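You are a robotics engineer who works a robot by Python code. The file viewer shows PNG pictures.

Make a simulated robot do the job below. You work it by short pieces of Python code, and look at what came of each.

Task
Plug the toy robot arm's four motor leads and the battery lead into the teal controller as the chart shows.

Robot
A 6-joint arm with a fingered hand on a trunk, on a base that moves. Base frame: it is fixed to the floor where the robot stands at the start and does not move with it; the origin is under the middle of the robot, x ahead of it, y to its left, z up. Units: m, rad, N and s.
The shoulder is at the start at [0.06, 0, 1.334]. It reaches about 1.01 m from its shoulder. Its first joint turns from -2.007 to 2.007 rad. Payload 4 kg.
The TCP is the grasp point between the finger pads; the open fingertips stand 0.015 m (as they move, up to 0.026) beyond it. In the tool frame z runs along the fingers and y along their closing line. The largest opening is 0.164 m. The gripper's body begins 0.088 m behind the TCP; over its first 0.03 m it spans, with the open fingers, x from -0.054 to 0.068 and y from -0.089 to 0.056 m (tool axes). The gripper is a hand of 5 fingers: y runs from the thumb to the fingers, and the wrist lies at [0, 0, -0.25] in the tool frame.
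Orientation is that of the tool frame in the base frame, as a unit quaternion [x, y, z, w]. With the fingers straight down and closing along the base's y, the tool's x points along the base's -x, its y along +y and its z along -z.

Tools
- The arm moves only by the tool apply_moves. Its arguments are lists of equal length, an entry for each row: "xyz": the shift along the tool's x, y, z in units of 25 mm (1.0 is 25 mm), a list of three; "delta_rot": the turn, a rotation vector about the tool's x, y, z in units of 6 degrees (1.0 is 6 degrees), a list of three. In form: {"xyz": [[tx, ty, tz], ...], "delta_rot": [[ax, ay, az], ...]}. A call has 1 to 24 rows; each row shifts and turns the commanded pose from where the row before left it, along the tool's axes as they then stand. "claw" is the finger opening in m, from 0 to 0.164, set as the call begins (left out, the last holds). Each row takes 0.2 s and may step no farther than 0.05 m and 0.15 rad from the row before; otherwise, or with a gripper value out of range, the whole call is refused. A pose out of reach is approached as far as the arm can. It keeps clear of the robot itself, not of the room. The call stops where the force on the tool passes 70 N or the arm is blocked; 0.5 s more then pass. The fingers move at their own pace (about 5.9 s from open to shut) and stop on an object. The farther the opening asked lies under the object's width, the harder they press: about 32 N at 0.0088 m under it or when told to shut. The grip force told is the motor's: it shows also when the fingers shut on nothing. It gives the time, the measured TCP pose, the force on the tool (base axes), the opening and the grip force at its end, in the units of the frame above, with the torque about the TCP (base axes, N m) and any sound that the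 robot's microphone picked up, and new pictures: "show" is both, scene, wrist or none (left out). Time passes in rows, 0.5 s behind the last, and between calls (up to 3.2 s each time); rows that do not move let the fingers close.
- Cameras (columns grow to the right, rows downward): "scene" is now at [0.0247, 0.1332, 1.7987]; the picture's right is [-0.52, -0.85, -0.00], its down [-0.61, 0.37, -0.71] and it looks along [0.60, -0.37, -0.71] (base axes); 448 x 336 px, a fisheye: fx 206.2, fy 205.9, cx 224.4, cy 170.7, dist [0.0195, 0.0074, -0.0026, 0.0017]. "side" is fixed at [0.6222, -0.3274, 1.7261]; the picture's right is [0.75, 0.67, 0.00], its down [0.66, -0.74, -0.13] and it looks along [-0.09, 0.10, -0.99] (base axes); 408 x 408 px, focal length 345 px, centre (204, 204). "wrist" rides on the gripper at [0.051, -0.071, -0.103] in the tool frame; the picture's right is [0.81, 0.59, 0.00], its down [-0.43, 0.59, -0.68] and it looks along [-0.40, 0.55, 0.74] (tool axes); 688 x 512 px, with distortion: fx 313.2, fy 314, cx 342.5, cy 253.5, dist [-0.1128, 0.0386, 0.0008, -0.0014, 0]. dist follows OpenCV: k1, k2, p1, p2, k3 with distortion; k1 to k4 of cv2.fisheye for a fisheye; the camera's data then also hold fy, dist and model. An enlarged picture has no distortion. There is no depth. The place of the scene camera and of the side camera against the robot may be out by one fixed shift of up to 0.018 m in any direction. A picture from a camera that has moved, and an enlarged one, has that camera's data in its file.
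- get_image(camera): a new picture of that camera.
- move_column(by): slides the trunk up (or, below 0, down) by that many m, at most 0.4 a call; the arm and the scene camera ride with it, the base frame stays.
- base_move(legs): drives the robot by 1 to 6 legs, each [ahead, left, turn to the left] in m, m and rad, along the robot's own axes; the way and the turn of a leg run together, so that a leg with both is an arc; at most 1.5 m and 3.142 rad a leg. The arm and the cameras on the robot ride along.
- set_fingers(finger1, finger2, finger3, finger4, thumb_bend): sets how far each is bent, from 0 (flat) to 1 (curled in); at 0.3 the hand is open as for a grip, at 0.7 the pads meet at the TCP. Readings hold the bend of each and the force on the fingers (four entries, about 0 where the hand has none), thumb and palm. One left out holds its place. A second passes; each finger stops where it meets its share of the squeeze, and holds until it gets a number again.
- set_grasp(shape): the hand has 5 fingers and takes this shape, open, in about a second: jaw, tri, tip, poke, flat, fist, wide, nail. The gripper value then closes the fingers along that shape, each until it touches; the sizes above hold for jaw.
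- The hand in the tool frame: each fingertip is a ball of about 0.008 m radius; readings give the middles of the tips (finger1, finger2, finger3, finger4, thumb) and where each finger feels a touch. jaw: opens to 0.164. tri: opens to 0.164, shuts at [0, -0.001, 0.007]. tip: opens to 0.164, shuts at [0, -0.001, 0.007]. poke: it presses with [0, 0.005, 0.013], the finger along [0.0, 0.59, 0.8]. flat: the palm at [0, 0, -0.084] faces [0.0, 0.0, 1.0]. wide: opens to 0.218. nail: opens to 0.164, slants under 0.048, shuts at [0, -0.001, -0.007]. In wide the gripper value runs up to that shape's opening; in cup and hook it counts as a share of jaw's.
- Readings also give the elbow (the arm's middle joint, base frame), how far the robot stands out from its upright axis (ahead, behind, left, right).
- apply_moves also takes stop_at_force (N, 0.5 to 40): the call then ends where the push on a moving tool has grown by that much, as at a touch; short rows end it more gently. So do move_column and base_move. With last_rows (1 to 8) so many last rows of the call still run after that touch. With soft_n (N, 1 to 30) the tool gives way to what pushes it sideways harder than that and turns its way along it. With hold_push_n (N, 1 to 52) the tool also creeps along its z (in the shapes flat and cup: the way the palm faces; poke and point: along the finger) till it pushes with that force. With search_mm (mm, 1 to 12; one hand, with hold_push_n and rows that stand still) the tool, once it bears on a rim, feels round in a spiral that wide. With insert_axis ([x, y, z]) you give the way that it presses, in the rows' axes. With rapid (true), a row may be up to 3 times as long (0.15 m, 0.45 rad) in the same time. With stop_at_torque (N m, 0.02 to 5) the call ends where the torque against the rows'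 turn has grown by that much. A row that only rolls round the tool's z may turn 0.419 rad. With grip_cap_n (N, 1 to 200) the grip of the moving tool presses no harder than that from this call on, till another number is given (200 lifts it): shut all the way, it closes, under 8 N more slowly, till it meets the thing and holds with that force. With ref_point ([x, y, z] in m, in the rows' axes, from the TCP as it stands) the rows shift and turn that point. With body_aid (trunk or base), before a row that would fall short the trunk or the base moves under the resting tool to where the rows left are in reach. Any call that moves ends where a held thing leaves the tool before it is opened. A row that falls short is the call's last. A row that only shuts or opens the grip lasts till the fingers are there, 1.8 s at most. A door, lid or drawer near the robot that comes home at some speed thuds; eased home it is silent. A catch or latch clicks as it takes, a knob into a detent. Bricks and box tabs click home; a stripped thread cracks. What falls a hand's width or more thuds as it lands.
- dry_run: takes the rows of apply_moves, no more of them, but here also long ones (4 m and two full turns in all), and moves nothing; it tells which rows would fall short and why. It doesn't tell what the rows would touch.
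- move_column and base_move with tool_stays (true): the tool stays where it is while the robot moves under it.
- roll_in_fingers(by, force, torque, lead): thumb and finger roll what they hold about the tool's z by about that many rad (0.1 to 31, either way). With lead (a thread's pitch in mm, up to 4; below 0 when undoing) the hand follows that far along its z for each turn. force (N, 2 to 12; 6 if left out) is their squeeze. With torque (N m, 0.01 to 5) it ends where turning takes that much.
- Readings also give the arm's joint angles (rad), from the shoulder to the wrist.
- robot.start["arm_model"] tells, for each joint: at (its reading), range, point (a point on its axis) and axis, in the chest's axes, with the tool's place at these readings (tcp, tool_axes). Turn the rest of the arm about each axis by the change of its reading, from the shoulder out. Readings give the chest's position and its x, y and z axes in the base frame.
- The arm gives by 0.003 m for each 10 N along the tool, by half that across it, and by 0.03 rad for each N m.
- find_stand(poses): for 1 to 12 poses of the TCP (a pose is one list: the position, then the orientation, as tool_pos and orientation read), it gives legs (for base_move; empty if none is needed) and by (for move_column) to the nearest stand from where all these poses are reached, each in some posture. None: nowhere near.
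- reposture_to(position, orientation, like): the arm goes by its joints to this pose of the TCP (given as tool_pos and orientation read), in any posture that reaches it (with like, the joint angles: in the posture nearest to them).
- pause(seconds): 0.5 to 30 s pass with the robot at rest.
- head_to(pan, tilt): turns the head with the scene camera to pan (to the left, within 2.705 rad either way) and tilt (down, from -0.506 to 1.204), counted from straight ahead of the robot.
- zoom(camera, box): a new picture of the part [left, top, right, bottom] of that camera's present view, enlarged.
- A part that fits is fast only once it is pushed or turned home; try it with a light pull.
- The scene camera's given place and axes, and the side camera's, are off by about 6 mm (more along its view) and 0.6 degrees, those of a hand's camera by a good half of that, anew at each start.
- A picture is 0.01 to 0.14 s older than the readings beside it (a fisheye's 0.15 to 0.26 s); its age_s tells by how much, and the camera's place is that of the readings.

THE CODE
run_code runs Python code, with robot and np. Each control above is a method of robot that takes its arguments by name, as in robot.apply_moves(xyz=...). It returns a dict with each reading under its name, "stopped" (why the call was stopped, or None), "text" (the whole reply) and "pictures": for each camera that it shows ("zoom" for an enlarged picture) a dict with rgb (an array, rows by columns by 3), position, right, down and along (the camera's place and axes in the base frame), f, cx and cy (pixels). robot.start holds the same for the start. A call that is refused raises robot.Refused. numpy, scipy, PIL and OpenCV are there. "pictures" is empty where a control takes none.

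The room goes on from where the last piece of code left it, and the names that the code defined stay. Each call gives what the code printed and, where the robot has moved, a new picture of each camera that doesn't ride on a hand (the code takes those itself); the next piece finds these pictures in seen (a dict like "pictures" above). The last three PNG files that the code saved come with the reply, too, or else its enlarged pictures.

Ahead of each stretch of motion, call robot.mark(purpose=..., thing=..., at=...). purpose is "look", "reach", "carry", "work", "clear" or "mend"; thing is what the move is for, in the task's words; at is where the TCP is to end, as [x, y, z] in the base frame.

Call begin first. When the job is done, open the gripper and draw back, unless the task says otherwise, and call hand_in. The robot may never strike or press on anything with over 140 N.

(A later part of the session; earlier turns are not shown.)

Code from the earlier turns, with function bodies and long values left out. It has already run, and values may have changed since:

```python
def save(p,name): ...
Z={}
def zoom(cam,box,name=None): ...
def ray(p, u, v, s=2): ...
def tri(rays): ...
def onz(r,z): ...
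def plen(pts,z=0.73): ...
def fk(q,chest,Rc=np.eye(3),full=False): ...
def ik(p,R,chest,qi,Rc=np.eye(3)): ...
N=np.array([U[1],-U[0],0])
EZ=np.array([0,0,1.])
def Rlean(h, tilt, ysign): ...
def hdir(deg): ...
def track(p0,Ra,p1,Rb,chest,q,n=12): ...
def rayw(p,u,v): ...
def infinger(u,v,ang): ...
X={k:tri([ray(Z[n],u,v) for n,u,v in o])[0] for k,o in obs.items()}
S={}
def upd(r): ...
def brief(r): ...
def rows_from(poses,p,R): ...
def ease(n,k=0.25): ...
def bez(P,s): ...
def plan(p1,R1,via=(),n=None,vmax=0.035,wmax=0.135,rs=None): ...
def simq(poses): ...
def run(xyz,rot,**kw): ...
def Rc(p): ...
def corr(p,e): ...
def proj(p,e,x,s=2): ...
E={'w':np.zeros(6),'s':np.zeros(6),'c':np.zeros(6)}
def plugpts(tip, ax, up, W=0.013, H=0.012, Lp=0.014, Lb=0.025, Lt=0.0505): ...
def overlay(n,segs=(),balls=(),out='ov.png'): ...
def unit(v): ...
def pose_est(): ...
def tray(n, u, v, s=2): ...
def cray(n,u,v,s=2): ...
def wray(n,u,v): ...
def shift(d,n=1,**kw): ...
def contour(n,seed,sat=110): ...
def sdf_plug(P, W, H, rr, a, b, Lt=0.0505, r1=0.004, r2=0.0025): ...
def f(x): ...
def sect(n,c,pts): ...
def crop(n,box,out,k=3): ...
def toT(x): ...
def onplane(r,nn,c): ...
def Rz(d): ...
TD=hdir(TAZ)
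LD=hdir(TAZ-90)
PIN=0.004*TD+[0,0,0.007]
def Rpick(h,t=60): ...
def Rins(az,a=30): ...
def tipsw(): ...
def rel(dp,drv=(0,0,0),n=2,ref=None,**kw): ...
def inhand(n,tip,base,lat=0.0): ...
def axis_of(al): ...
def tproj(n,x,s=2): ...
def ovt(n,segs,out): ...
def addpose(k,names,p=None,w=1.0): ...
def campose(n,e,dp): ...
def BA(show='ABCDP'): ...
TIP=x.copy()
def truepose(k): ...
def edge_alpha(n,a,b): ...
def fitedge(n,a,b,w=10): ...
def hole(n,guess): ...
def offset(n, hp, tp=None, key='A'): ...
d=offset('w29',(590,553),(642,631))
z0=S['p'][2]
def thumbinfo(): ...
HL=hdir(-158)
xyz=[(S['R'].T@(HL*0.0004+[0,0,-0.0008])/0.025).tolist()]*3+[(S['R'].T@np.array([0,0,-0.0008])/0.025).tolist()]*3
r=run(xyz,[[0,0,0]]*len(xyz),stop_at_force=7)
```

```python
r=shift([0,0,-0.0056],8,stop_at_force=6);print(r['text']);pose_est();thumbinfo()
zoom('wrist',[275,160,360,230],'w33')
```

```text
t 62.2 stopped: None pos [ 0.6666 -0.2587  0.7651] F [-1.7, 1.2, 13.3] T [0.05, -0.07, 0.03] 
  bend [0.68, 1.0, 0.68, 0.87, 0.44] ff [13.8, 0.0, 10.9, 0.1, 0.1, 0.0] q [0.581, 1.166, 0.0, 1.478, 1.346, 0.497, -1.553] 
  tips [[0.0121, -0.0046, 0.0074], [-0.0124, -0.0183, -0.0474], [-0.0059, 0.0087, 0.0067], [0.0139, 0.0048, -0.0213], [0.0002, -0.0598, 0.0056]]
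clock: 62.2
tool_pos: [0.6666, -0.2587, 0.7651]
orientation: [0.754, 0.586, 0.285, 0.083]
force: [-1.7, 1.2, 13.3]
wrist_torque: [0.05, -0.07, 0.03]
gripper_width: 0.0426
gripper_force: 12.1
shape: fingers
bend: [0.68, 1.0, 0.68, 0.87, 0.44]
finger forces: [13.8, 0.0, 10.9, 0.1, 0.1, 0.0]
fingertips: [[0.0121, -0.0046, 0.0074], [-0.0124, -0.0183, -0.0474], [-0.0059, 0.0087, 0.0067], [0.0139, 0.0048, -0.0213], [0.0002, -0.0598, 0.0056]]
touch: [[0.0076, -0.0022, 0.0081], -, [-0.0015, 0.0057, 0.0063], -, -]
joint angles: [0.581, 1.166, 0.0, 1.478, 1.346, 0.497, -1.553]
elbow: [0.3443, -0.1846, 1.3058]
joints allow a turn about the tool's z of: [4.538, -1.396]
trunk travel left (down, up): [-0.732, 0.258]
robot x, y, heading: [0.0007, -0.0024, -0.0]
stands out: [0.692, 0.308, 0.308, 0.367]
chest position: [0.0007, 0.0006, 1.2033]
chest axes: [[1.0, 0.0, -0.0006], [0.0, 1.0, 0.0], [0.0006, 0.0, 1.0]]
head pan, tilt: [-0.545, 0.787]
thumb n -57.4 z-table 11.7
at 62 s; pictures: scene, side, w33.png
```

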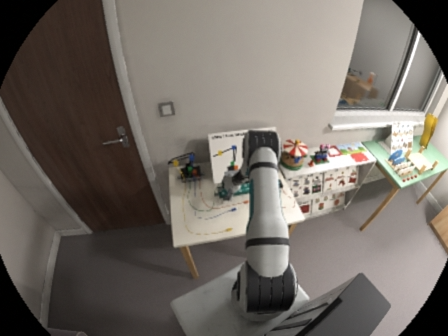

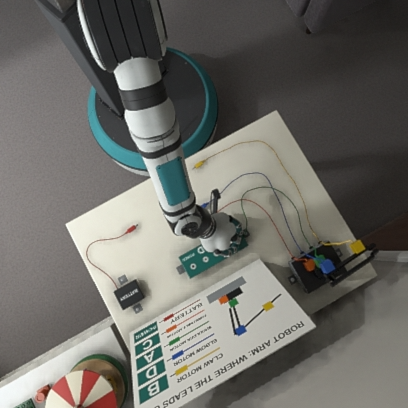

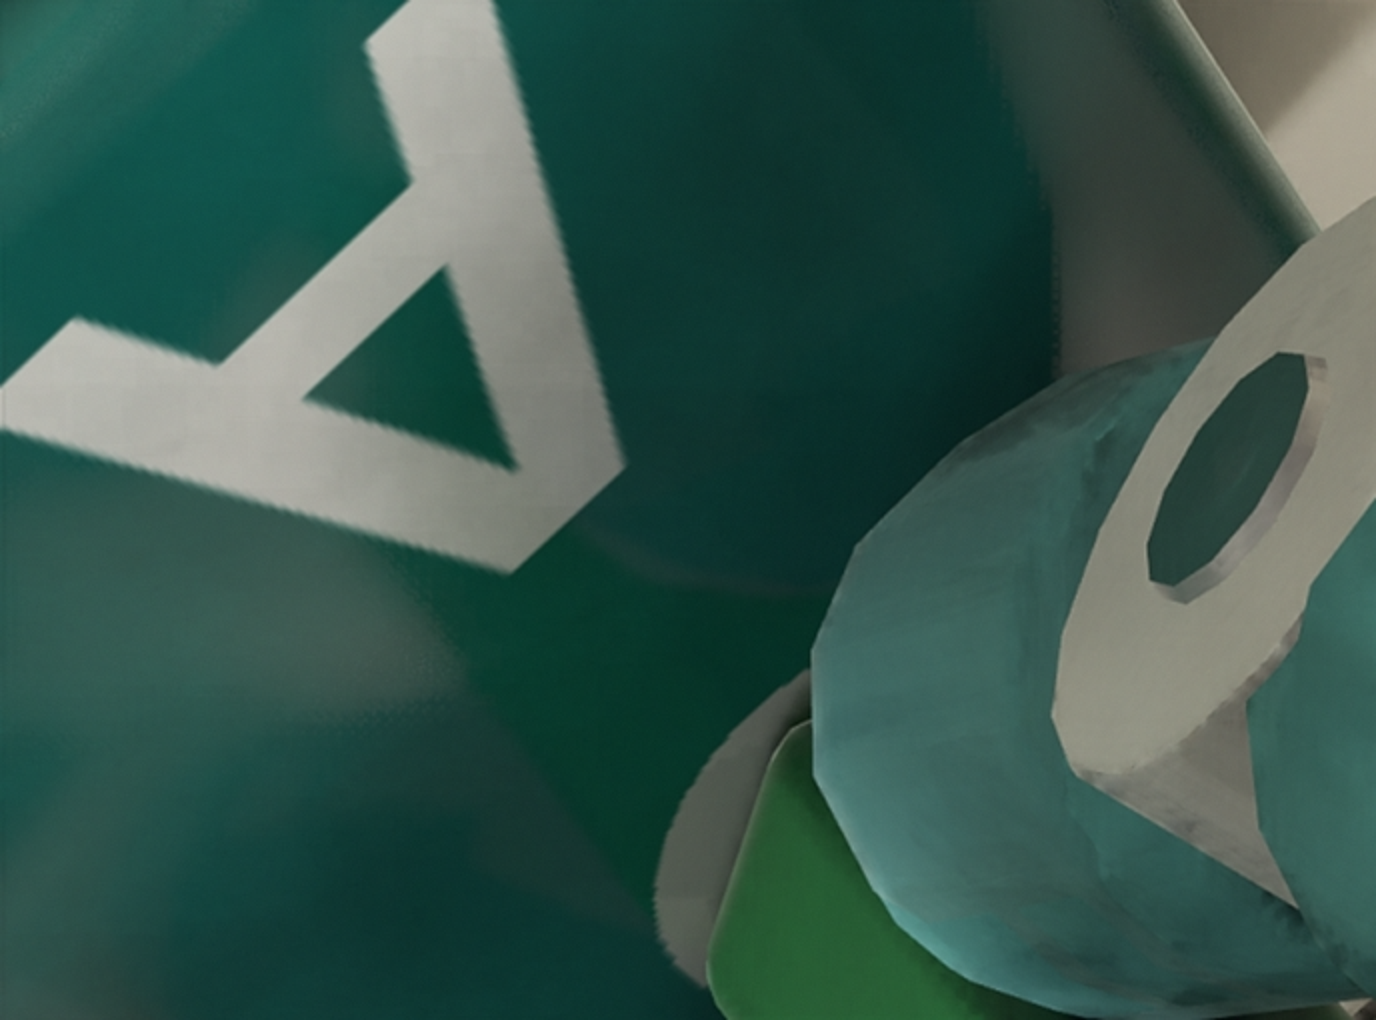

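```python
UPT=S['R'].T@EZ
# letter corner relative to the hole, from the picture where both show
o,d=tray('w29',590,553);hA=onplane((o,d),UPT,(TIP@UPT)-0.0035);lc=onplane(tray('w29',315,167),UPT,hA@UPT)-hA;lc2=onplane(tray('w29',210,268),UPT,hA@UPT)-hA
def gap(n,lpx,cpx,zt):
    l=onplane(tray(n,*lpx),UPT,X['A'][2]-zt);hc=l-lc
    o,d=tray(n,*cpx);FW=unit(np.cross(UPT,LD));FW*=np.sign((o-hc)@FW)
    gs=np.linspace(-0.004,0.012,321);cs=hc+LD*0.004+FW*0.0035+UPT*(0.002+gs[:,None])
    nn=unit(UPT-d*(d@UPT));dist=(cs-o)@nn-0.002
    print(n,'hole px',tproj(n,hc),'gap mm',gs[np.argmin(np.abs(dist))]*1000);return hc
gap('w30',(460,352),(765,795),0.7813);gap('w31',(412,270),(665,622),0.7731);hc=gap('w32',(535,370),(703,635),0.769);gap('w33',(627,465),(793,728),0.765)
gap('w29',(315,167),(762,795),0.7890)
ovt('w32',plugpts(hc-UPT*0.0145,UPT,-TD,W=0.012,H=0.011,Lp=0.0145,Lb=0.0245),'ov1.png')
```

```text
w30 hole px [722.4644 722.5658] gap mm 8.8
w31 hole px [673.9258 640.127 ] gap mm 4.150000000000001
w32 hole px [782.5595 728.7468] gap mm -0.24999999999999978
w33 hole px [865.088 814.685] gap mm 0.0
w29 hole px [591.0776 554.5125] gap mm 12.0
at 62 s; pictures: ov1.png
```

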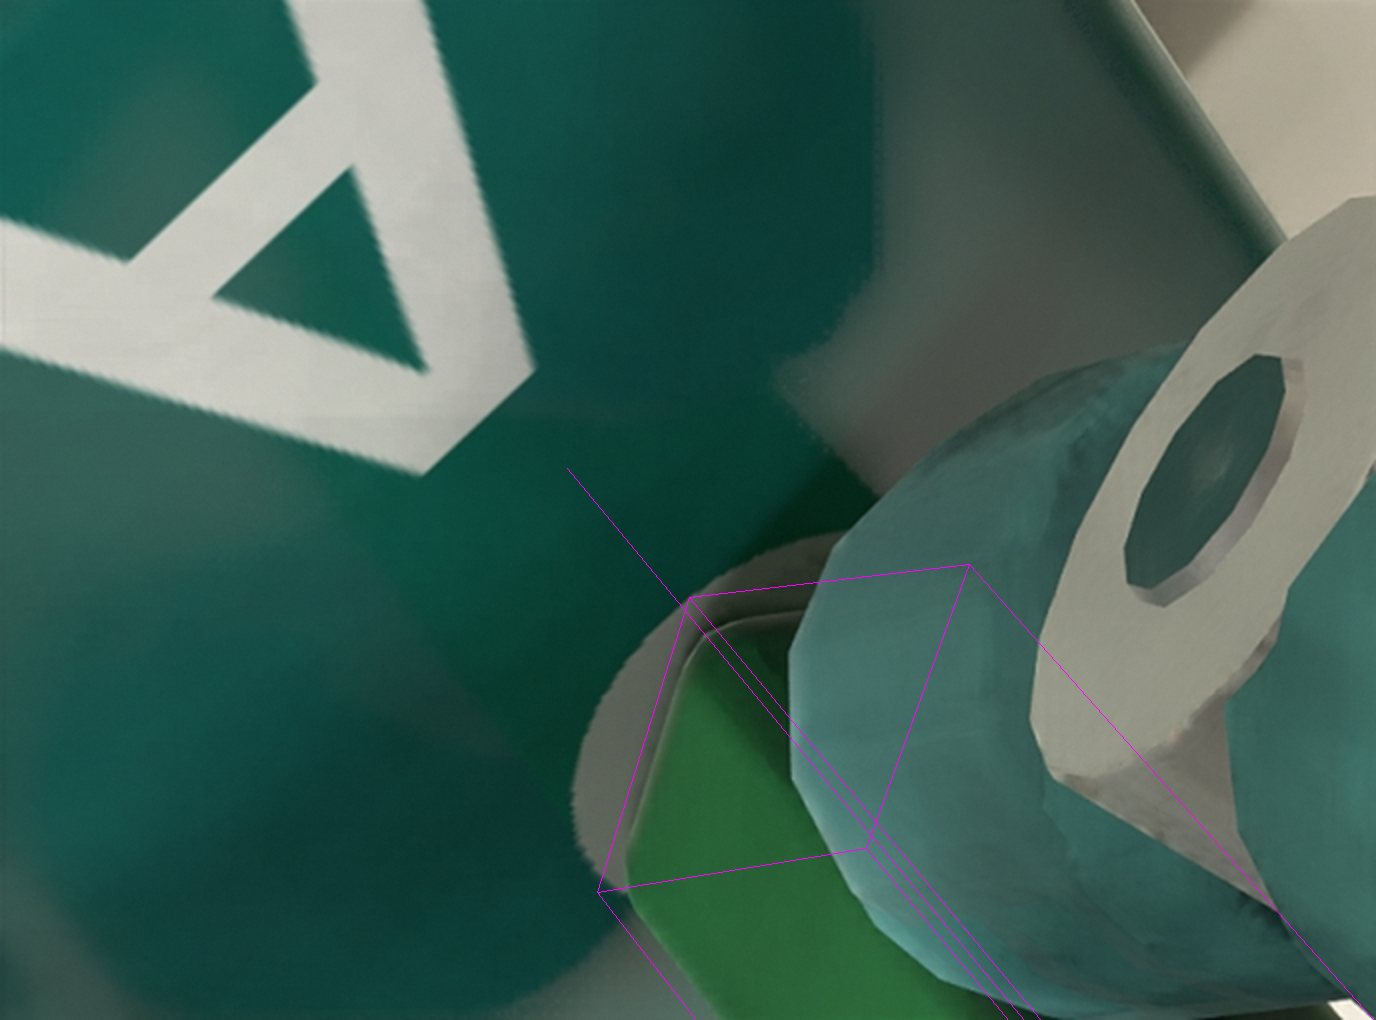

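```python
r=shift([0,0,0.0072],8,stop_at_force=16);pose_est();print(r.get('sound'))
zoom('wrist',[275,160,360,230],'w34')
```

```text
t 64.1 stopped: None pos [ 0.6654 -0.2573  0.7667] F [2.6, -1.0, 0.2] T [-0.03, 0.01, 0.02] 
  bend [0.68, 1.0, 0.68, 0.87, 0.43] ff [7.1, 0.1, 9.0, 0.0, 0.0, 0.0] q [0.579, 1.154, 0.0, 1.491, 1.344, 0.492, -1.55] 
  tips [[0.0113, -0.0048, 0.0071], [-0.0124, -0.0183, -0.0474], [-0.0082, 0.0089, 0.0066], [0.0139, 0.0048, -0.0213], [-0.0001, -0.0613, 0.006]]
None
at 64 s; pictures: scene, side, w34.png
```

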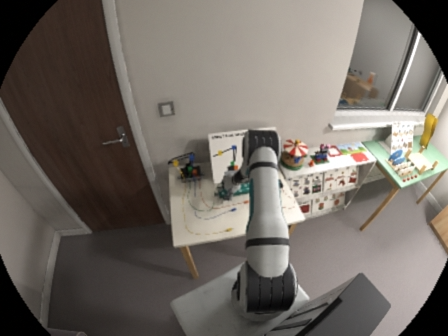

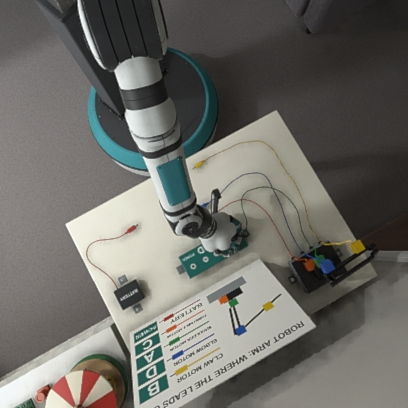

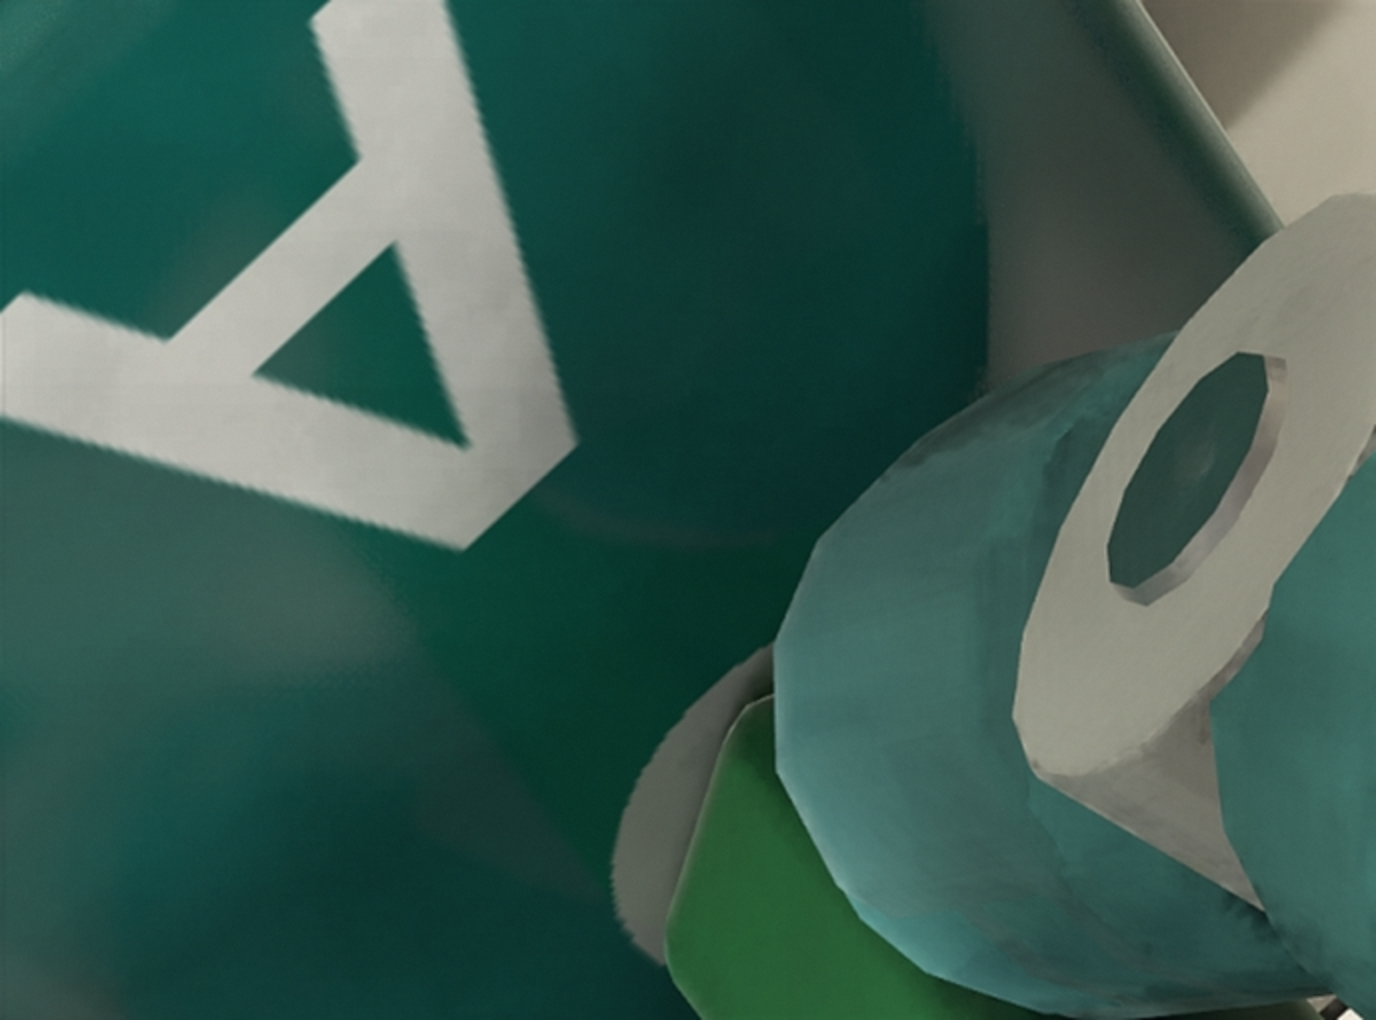

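```python
xyz=[(S['R'].T@np.array([0.0003,0,0.0007])/0.025).tolist()]*3+[[0,0,0]]*2
r=run(xyz,[[0,0,0]]*len(xyz),stop_at_force=4);pose_est()
zoom('wrist',[275,160,360,230],'w35');save(S['w'],'w.png');zoom('side',[200,205,268,273],'s12')
```

```text
t 65.2 stopped: None pos [ 0.6674 -0.2586  0.7684] F [0.45, 0.64, -3.26] T [0.0, 0.03, 0.0] 
  bend [0.68, 1.0, 0.68, 0.87, 0.43] ff [7.3, 0.0, 7.2, 0.1, 0.1, 0.0] q [0.578, 1.154, 0.0, 1.487, 1.333, 0.494, -1.539] 
  tips [[0.01, -0.0057, 0.0072], [-0.0124, -0.0183, -0.0474], [-0.0079, 0.0084, 0.0067], [0.0139, 0.0048, -0.0213], [-0.0001, -0.0613, 0.006]]
at 65 s; pictures: scene, side, w35.png, w.png, s12.png
```

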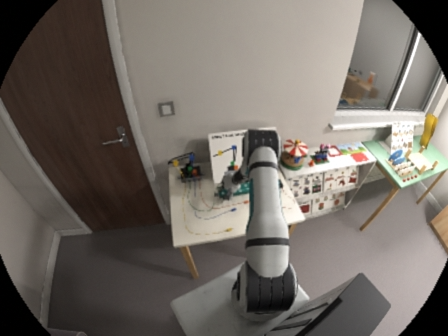

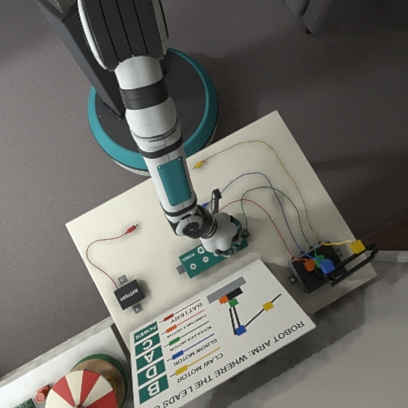

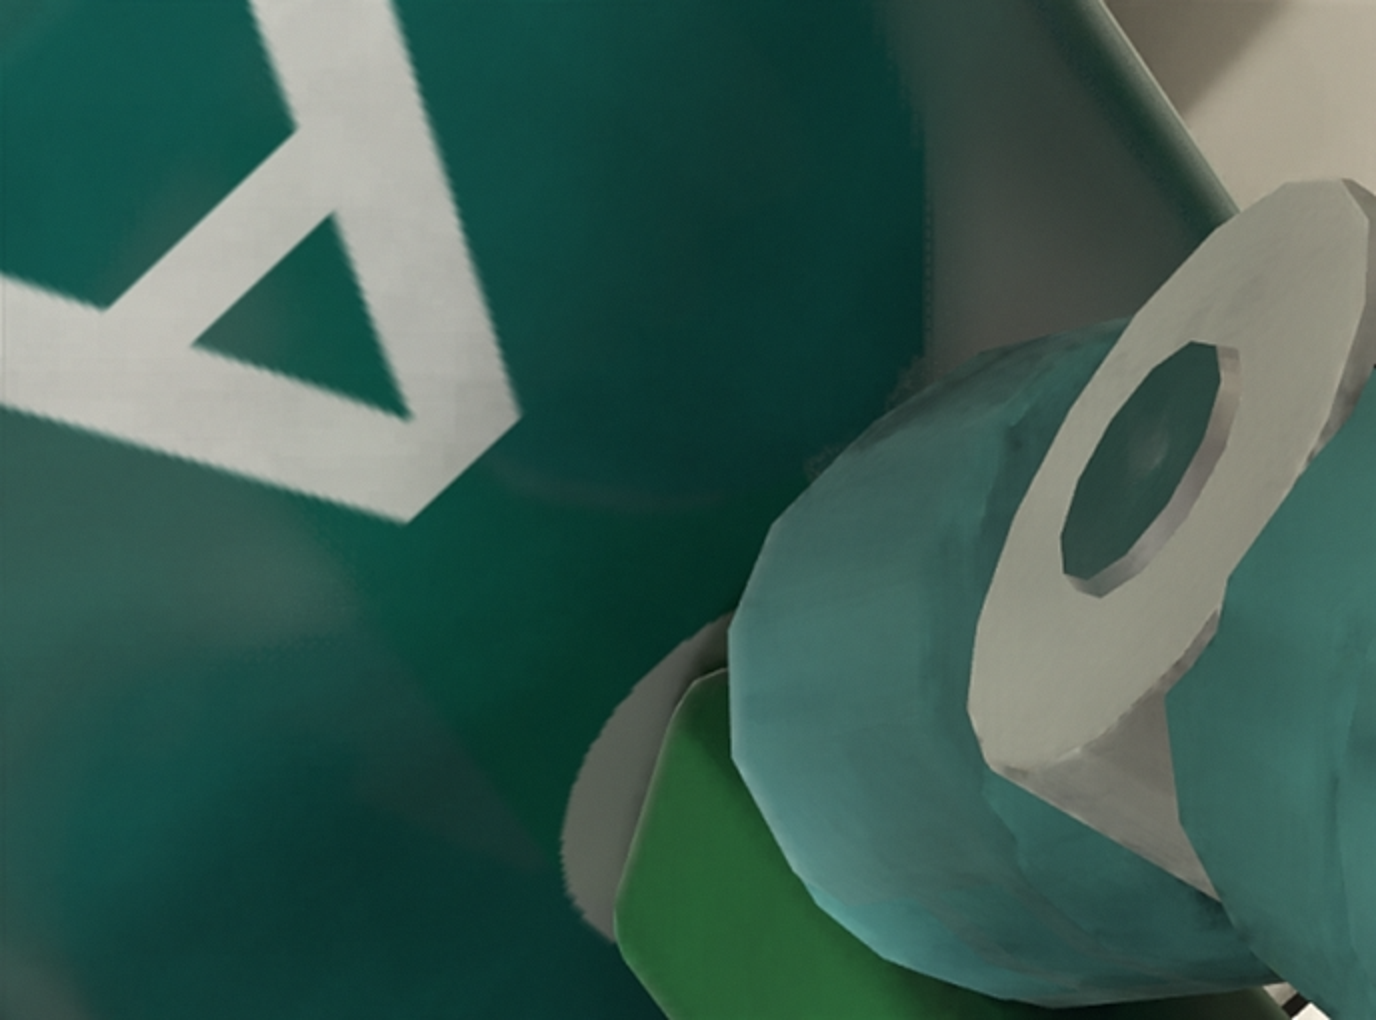

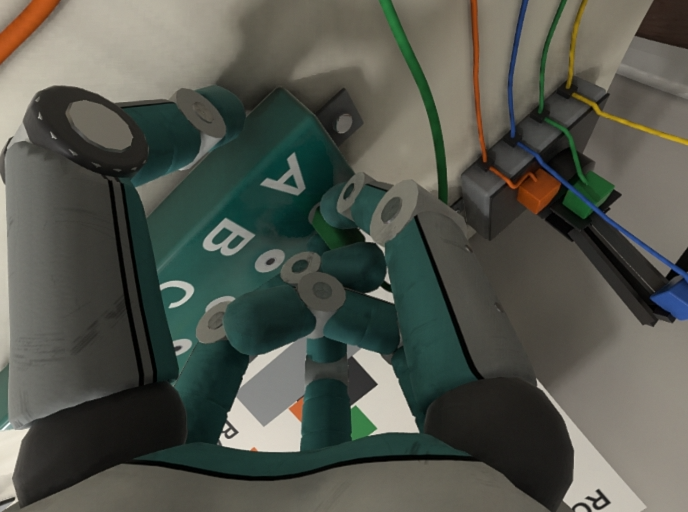

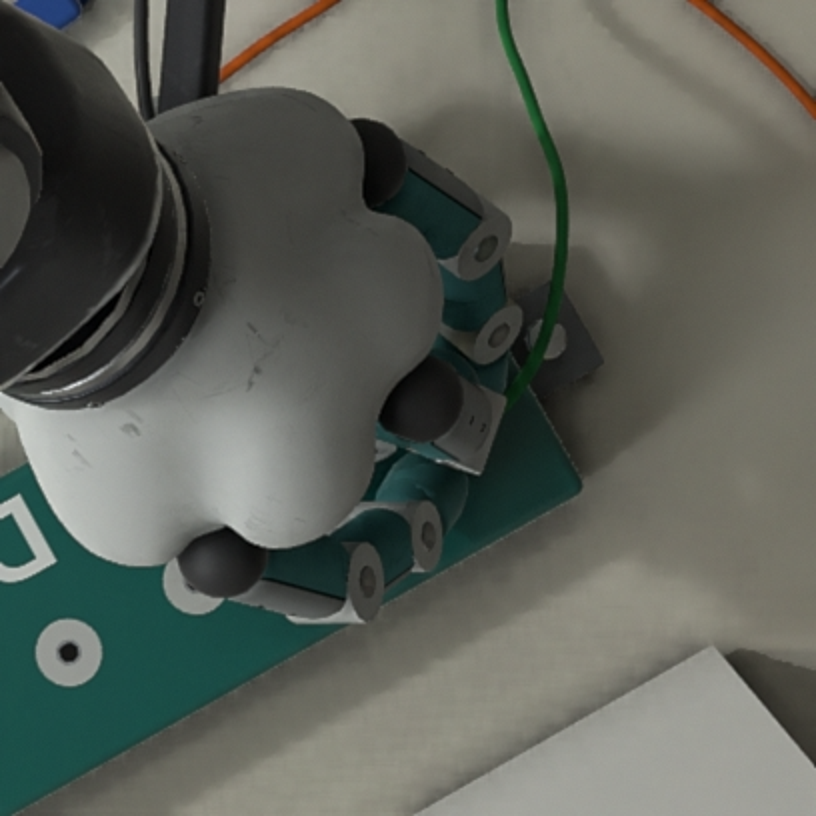

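```python
TAU=57.5
def pickpose(c,z=0.7345,back=0.030):
    h=unit((X[c+'_tail']-X[c+'_tip'])*[1,1,0]);Rp=Rpick(h,TAU);pp=X[c+'_tip']+back*h
    return h,Rp,np.r_[pp[:2],z]-Rp@PIN
zoom('side',[170,140,238,208],'s13');print([proj(Z['s13'],E['s'],X[k])[0] for k in ['y_tip','y_tail','b_tip']])
robot.mark(purpose='clear',thing='green shoulder motor lead plug',at=(S['p']+0.028*HL+[0,0,0.028]).tolist())
r=upd(robot.set_fingers(finger1=0.645,finger3=0.645));brief(r);pose_est()
poses,xyz,rot=plan(S['p']+0.028*HL+[0,0,0.028],S['R'],n=5);r=run(xyz,rot);pose_est()
save(S['w'],'w.png');zoom('scene',[205,170,243,200],'c5')
```

```text
[array([260.6257, 357.4478]), array([424.2256, 241.2947]), array([297.2416, 865.273 ])]
t 66.1 stopped: None pos [ 0.6674 -0.2583  0.7681] F [0.32, 0.18, -1.36] T [0.03, -0.01, -0.01] 
  bend [0.64, 1.0, 0.64, 0.87, 0.43] ff [0.0, 0.0, 0.0, 0.0, 0.0, 0.0] q [0.578, 1.152, 0.0, 1.489, 1.333, 0.494, -1.538] 
  tips [[0.0199, -0.0066, 0.006], [-0.0124, -0.0183, -0.0474], [-0.0133, 0.0173, 0.0072], [0.0139, 0.0048, -0.0213], [-0.0001, -0.0613, 0.006]]
t 67.6 stopped: None pos [ 0.6403 -0.2678  0.7967] F [-1.3, -0.6, 0.1] T [0.03, -0.01, 0.03] 
  bend [0.64, 1.0, 0.64, 0.87, 0.43] ff [0.0, 0.0, 0.0, 0.0, 0.0, 0.1] q [0.618, 1.054, 0.0, 1.599, 1.33, 0.51, -1.576] 
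  tips [[0.0191, -0.007, 0.0057], [-0.0124, -0.0183, -0.0474], [-0.0122, 0.0161, 0.0068], [0.0139, 0.0048, -0.0213], [-0.0001, -0.0613, 0.006]]
at 68 s; pictures: scene, side, s13.png, w.png, c5.png
```

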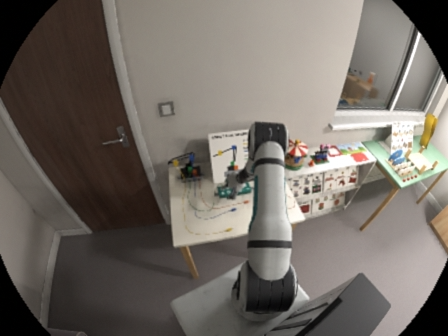

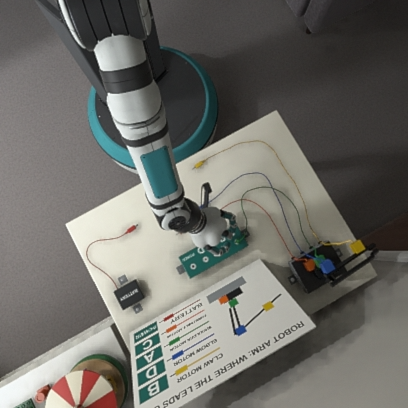

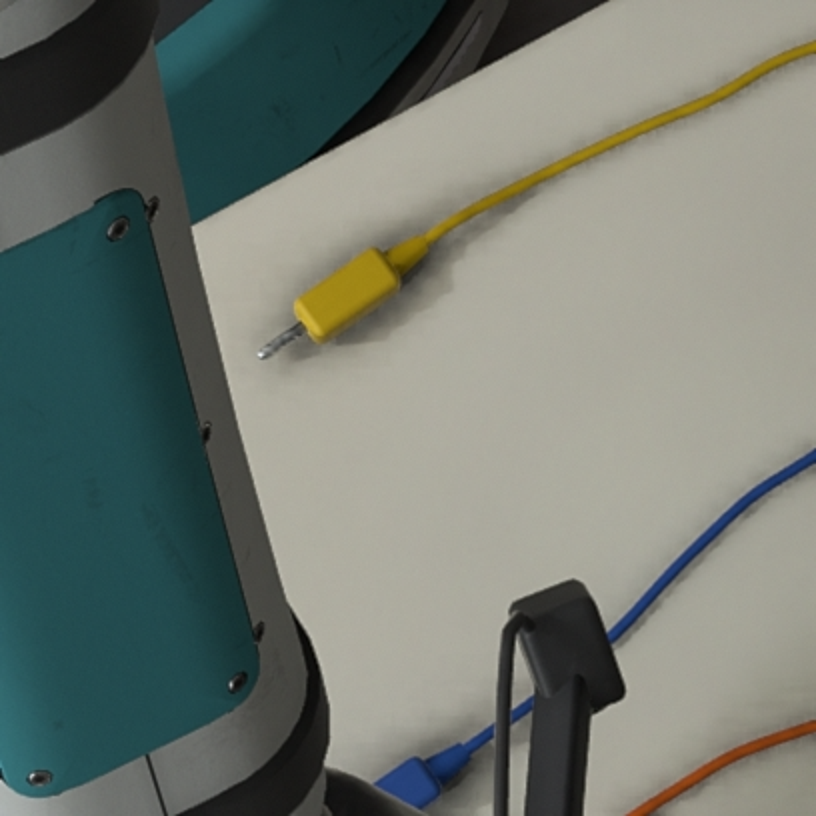

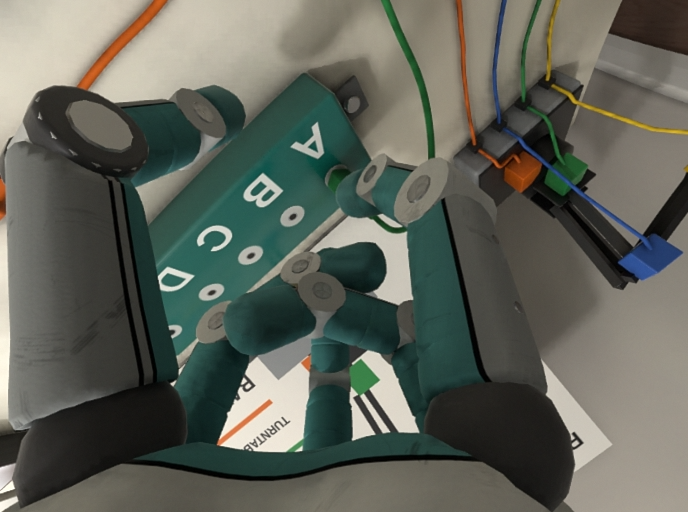

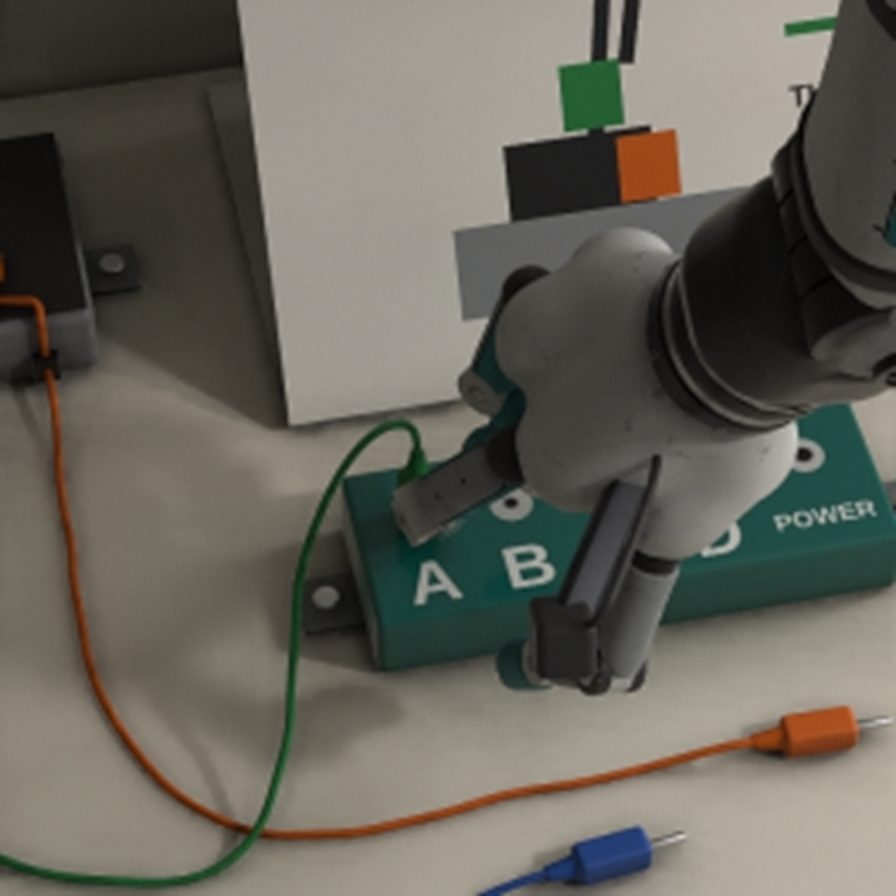

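```python
h,Rp,tgt=pickpose('y')
robot.mark(purpose='reach',thing='yellow claw motor lead plug',at=(tgt-[0,0,0.005]).tolist())
poses,xyz,rot=plan(tgt,Rp,via=[S['p']+0.07*HL+[0,0,0.04],tgt+[0,0,0.09],tgt+[0,0,0.05]],vmax=0.025,wmax=0.125,rs=lambda s:np.clip((s-0.04)/0.84,0,1))
Q=simq(poses);print(Q.round(3))
if Q[:,-1].max()<1e-3:
    r=run(xyz,rot);print(tgt,pose_est())
def boxat(cam,x,w=68):
    p=robot.get_image(camera=cam)['pictures'][cam];u,v=proj(p,E[{'side':'s','scene':'c'}[cam]],x,1)[0];return [int(u-w/2),int(v-w/2),int(u-w/2)+w,int(v-w/2)+w]
zoom('wrist',[260,130,400,250],'w36');zoom('side',boxat('side',tgt),'s14')
```

```text
[[ 0.637 -0.268  0.799  0.625  1.052  1.606  1.33   0.508 -1.581  0.   ]
 [ 0.632 -0.269  0.802  0.633  1.038  1.625  1.334  0.511 -1.594  0.   ]
 [ 0.622 -0.27   0.806  0.629  1.009  1.653  1.273  0.48  -1.566  0.   ]
 [ 0.609 -0.268  0.811  0.612  0.966  1.694  1.153  0.424 -1.496  0.   ]
 [ 0.592 -0.263  0.816  0.584  0.917  1.75   0.982  0.354 -1.38   0.   ]
 [ 0.573 -0.254  0.82   0.545  0.869  1.812  0.732  0.284 -1.181  0.   ]
 [ 0.554 -0.243  0.822  0.498  0.829  1.872  0.364  0.232 -0.854  0.   ]
 [ 0.536 -0.231  0.822  0.443  0.801  1.927 -0.117  0.219 -0.404  0.   ]
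 [ 0.518 -0.218  0.821  0.382  0.786  1.972 -0.55   0.256  0.008  0.   ]
 [ 0.502 -0.205  0.819  0.316  0.785  2.006 -0.827  0.327  0.272  0.   ]
 [ 0.488 -0.193  0.815  0.247  0.8    2.026 -0.982  0.415  0.42   0.   ]
 [ 0.476 -0.182  0.81   0.178  0.828  2.032 -1.067  0.51   0.501  0.   ]
 [ 0.466 -0.173  0.805  0.112  0.871  2.023 -1.111  0.607  0.542  0.   ]
 [ 0.458 -0.165  0.798  0.049  0.926  2.001 -1.133  0.703  0.557  0.   ]
 [ 0.452 -0.159  0.79  -0.008  0.991  1.966 -1.143  0.799  0.555  0.   ]
 [ 0.447 -0.155  0.781 -0.058  1.064  1.919 -1.149  0.893  0.541  0.   ]
 [ 0.445 -0.152  0.771 -0.101  1.144  1.863 -1.154  0.986  0.516  0.   ]
 [ 0.443 -0.15   0.762 -0.127  1.207  1.815 -1.159  1.047  0.498  0.   ]
 [ 0.443 -0.15   0.754 -0.128  1.229  1.799 -1.161  1.045  0.504  0.   ]
 [ 0.443 -0.15   0.748 -0.128  1.246  1.786 -1.163  1.043  0.508  0.   ]
 [ 0.443 -0.15   0.744 -0.128  1.257  1.777 -1.164  1.043  0.51   0.   ]
 [ 0.443 -0.15   0.742 -0.128  1.263  1.772 -1.164  1.042  0.511  0.   ]]
t 73.0 stopped: None pos [ 0.4423 -0.1506  0.7412] F [1.4, -0.8, -0.3] T [0.01, 0.0, 0.01] 
  bend [0.64, 1.0, 0.64, 0.87, 0.43] ff [0.0, 0.0, 0.1, 0.0, 0.0, 0.0] q [-0.126, 1.26, 0.0, 1.775, -1.169, 1.037, 0.51] 
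  tips [[0.0191, -0.007, 0.0057], [-0.0124, -0.0183, -0.0474], [-0.0122, 0.0161, 0.0068], [0.0139, 0.0048, -0.0213], [-0.0001, -0.0613, 0.006]]
[ 0.4427 -0.1498  0.7416] (array([ 0.4423, -0.1506,  0.7412]), array([ 0.4429, -0.15  ,  0.7416]), array([ 0.4414, -0.1497,  0.7404]))
at 73 s; pictures: scene, side, w36.png, s14.png
```

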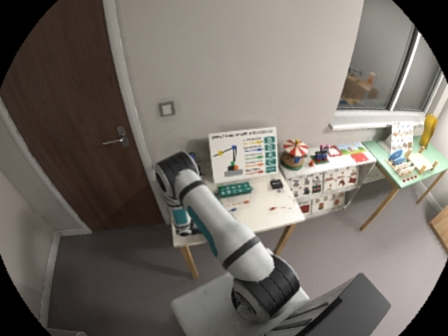

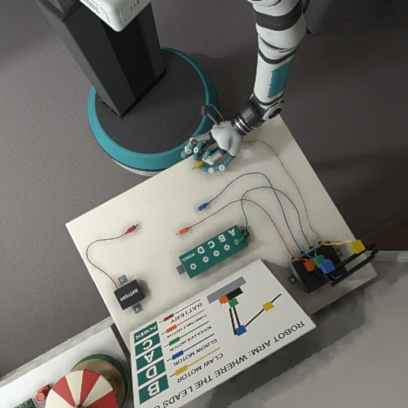

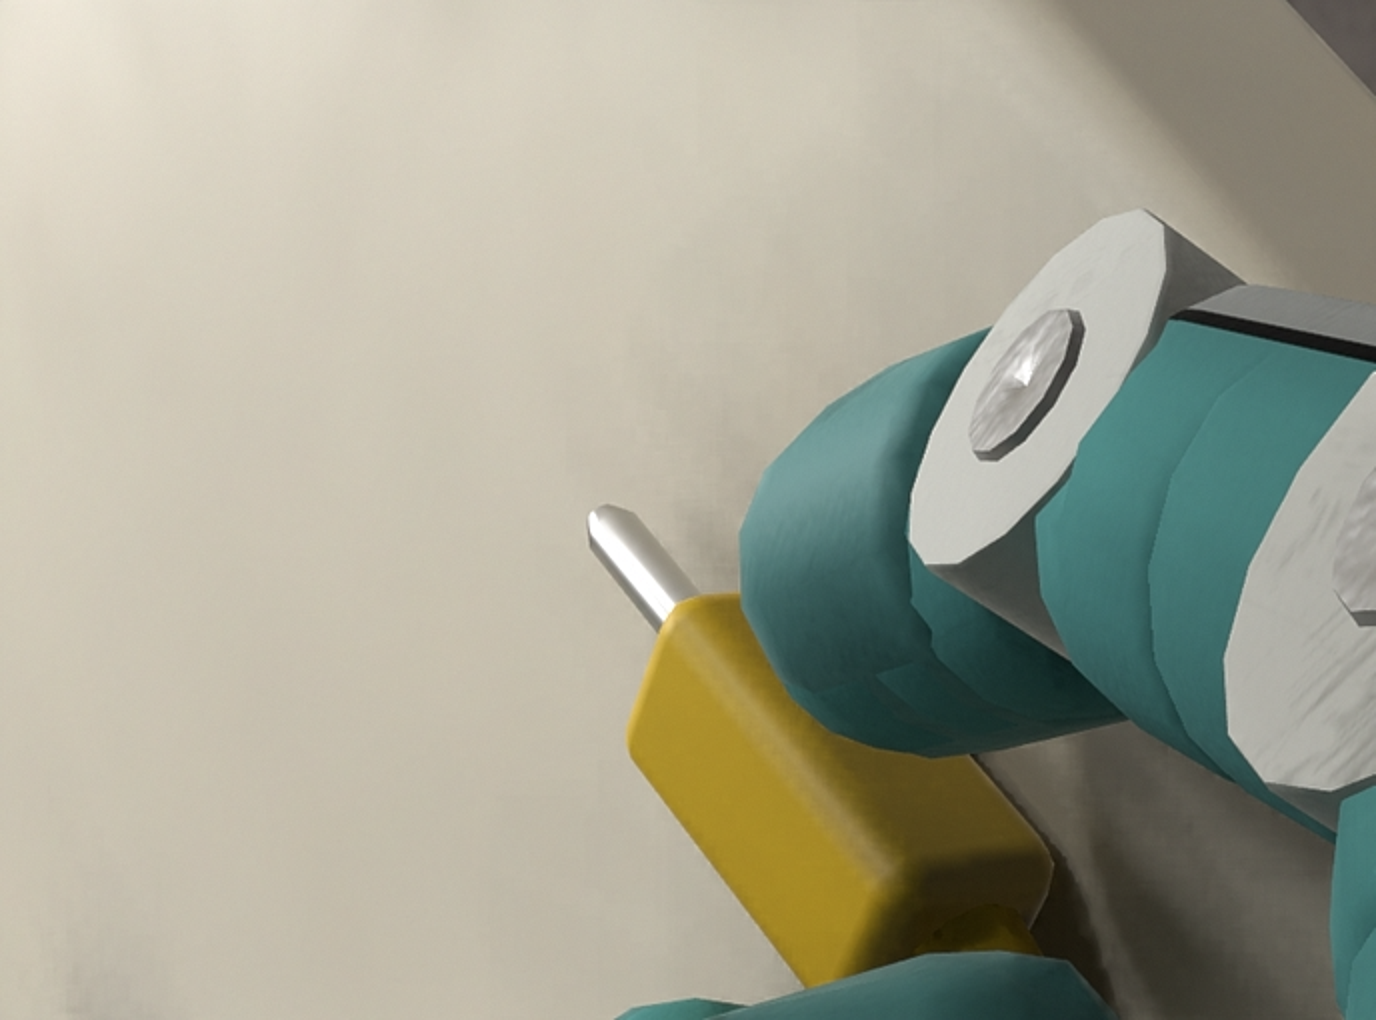

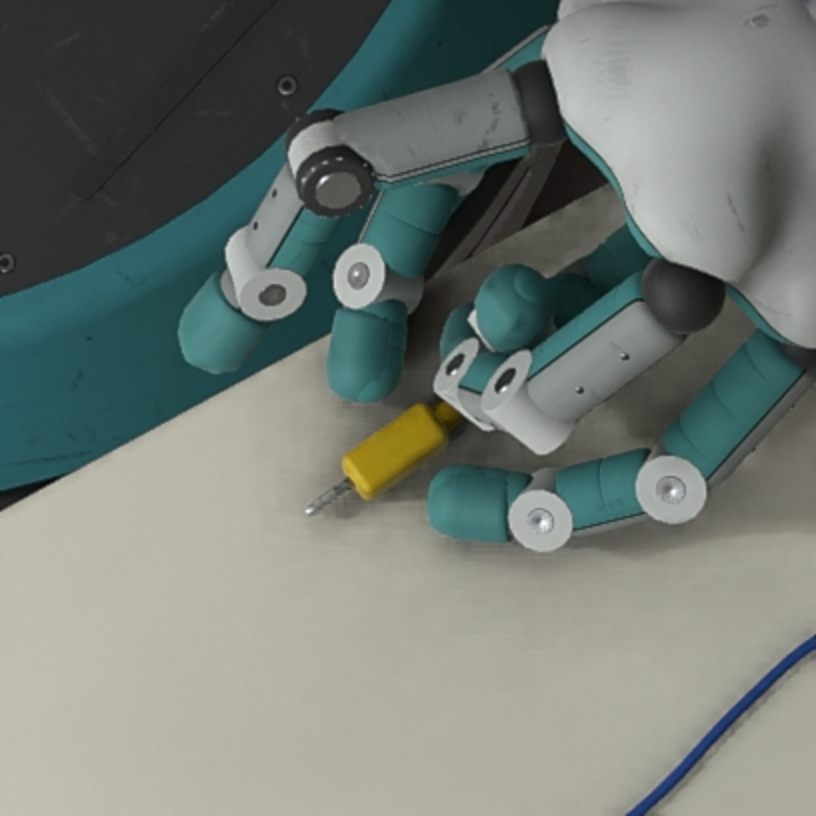

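```python
def where(wn,wp,sn,sp):
    x,e=tri([wray(wn,*wp),cray(sn,*sp)]);d=x-(S['p']+S['R']@PIN);LW=S['R']@LD;print(x,e,'lat %.1f along %.1f up %.1f'%(d@LW*1000,d@h*1000,d[2]*1000));return d@LW*LW
def settle_tips():
    r=upd(robot.set_fingers(finger1=0.66,finger3=0.66))
    r=shift([0,0,-0.0072],9,stop_at_force=4.5);print(r.get('touch'));pose_est();print('pinch z',(S['p']+S['R']@PIN)[2]);tipsw();return r
def pinch():
    r=upd(robot.set_fingers(finger1=0.73,finger3=0.73));brief(r)
    r=upd(robot.set_fingers(finger1=0.74,finger3=0.74));brief(r);print(r.get('touch'));pose_est();tipsw();return r
where('w36',(597,511),'s14',(307,514))
r=settle_tips();zoom('wrist',[260,130,400,250],'w37')
if min(r['finger forces'][0],r['finger forces'][2])>0.8:
    r=pinch();zoom('wrist',[260,130,400,250],'w38');zoom('side',boxat('side',tgt),'s15')
```

```text
[ 0.4349 -0.1834  0.7261] [np.float64(0.4), np.float64(0.4)] lat 0.0 along -30.3 up -7.8
t 76.1 stopped: None pos [ 0.4429 -0.1518  0.7355] F [0.4, 0.5, 3.2] T [-0.01, -0.01, 0.01] 
  bend [0.66, 1.0, 0.66, 0.87, 0.43] ff [1.8, 0.1, 1.7, 0.0, 0.0, 0.1] q [-0.124, 1.276, 0.0, 1.761, -1.171, 1.037, 0.511] 
  tips [[0.0151, -0.0061, 0.0062], [-0.0124, -0.0183, -0.0474], [-0.0106, 0.0122, 0.0061], [0.0139, 0.0048, -0.0213], [-0.0001, -0.0613, 0.006]]
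[[0.0145, -0.0007, 0.0165], None, [-0.0041, 0.0139, 0.0151], None, None]
pinch z 0.7285723483052651
   along 0.6 lat 15.8 up 0.5
   along 31.7 lat 0.7 up 51.3
   along 0.6 lat -15.7 up 0.8
   along 28.1 lat 8.4 up 8.5
   along -28.2 lat 36.0 up 45.8
t 77.3 stopped: None pos [ 0.443  -0.1515  0.7353] F [0.36, 0.36, 2.7] T [0.02, -0.02, -0.01] 
  bend [0.68, 1.0, 0.67, 0.87, 0.43] ff [4.0, 0.1, 5.1, 0.0, 0.0, 0.1] q [-0.124, 1.274, 0.0, 1.761, -1.171, 1.037, 0.511] 
  tips [[0.011, -0.0048, 0.008], [-0.0123, -0.0182, -0.0489], [-0.0076, 0.0089, 0.0085], [0.0139, 0.0048, -0.0213], [-0.0001, -0.0613, 0.006]]
t 78.2 stopped: None pos [ 0.4433 -0.1511  0.7339] F [-0.08, 0.42, 0.7] T [0.04, 0.01, 0.04] 
  bend [0.68, 1.0, 0.68, 0.87, 0.43] ff [9.1, 0.1, 9.3, 0.0, 0.0, 0.1] q [-0.124, 1.276, 0.0, 1.761, -1.171, 1.035, 0.511] 
  tips [[0.0102, -0.0066, 0.0069], [-0.0123, -0.0182, -0.0489], [-0.0091, 0.008, 0.0064], [0.0139, 0.0048, -0.0213], [-0.0001, -0.0613, 0.006]]
[[0.0056, -0.0032, 0.007], None, [-0.0044, 0.006, 0.0066], None, None]
   along -1.8 lat 12.1 up 2.9
   along 33.0 lat 0.7 up 52.1
   along -1.0 lat -12.1 up 2.7
   along 28.1 lat 8.4 up 8.6
   along -28.3 lat 36.0 up 45.8
at 78 s; pictures: scene, side, w37.png, w38.png, s15.png
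```

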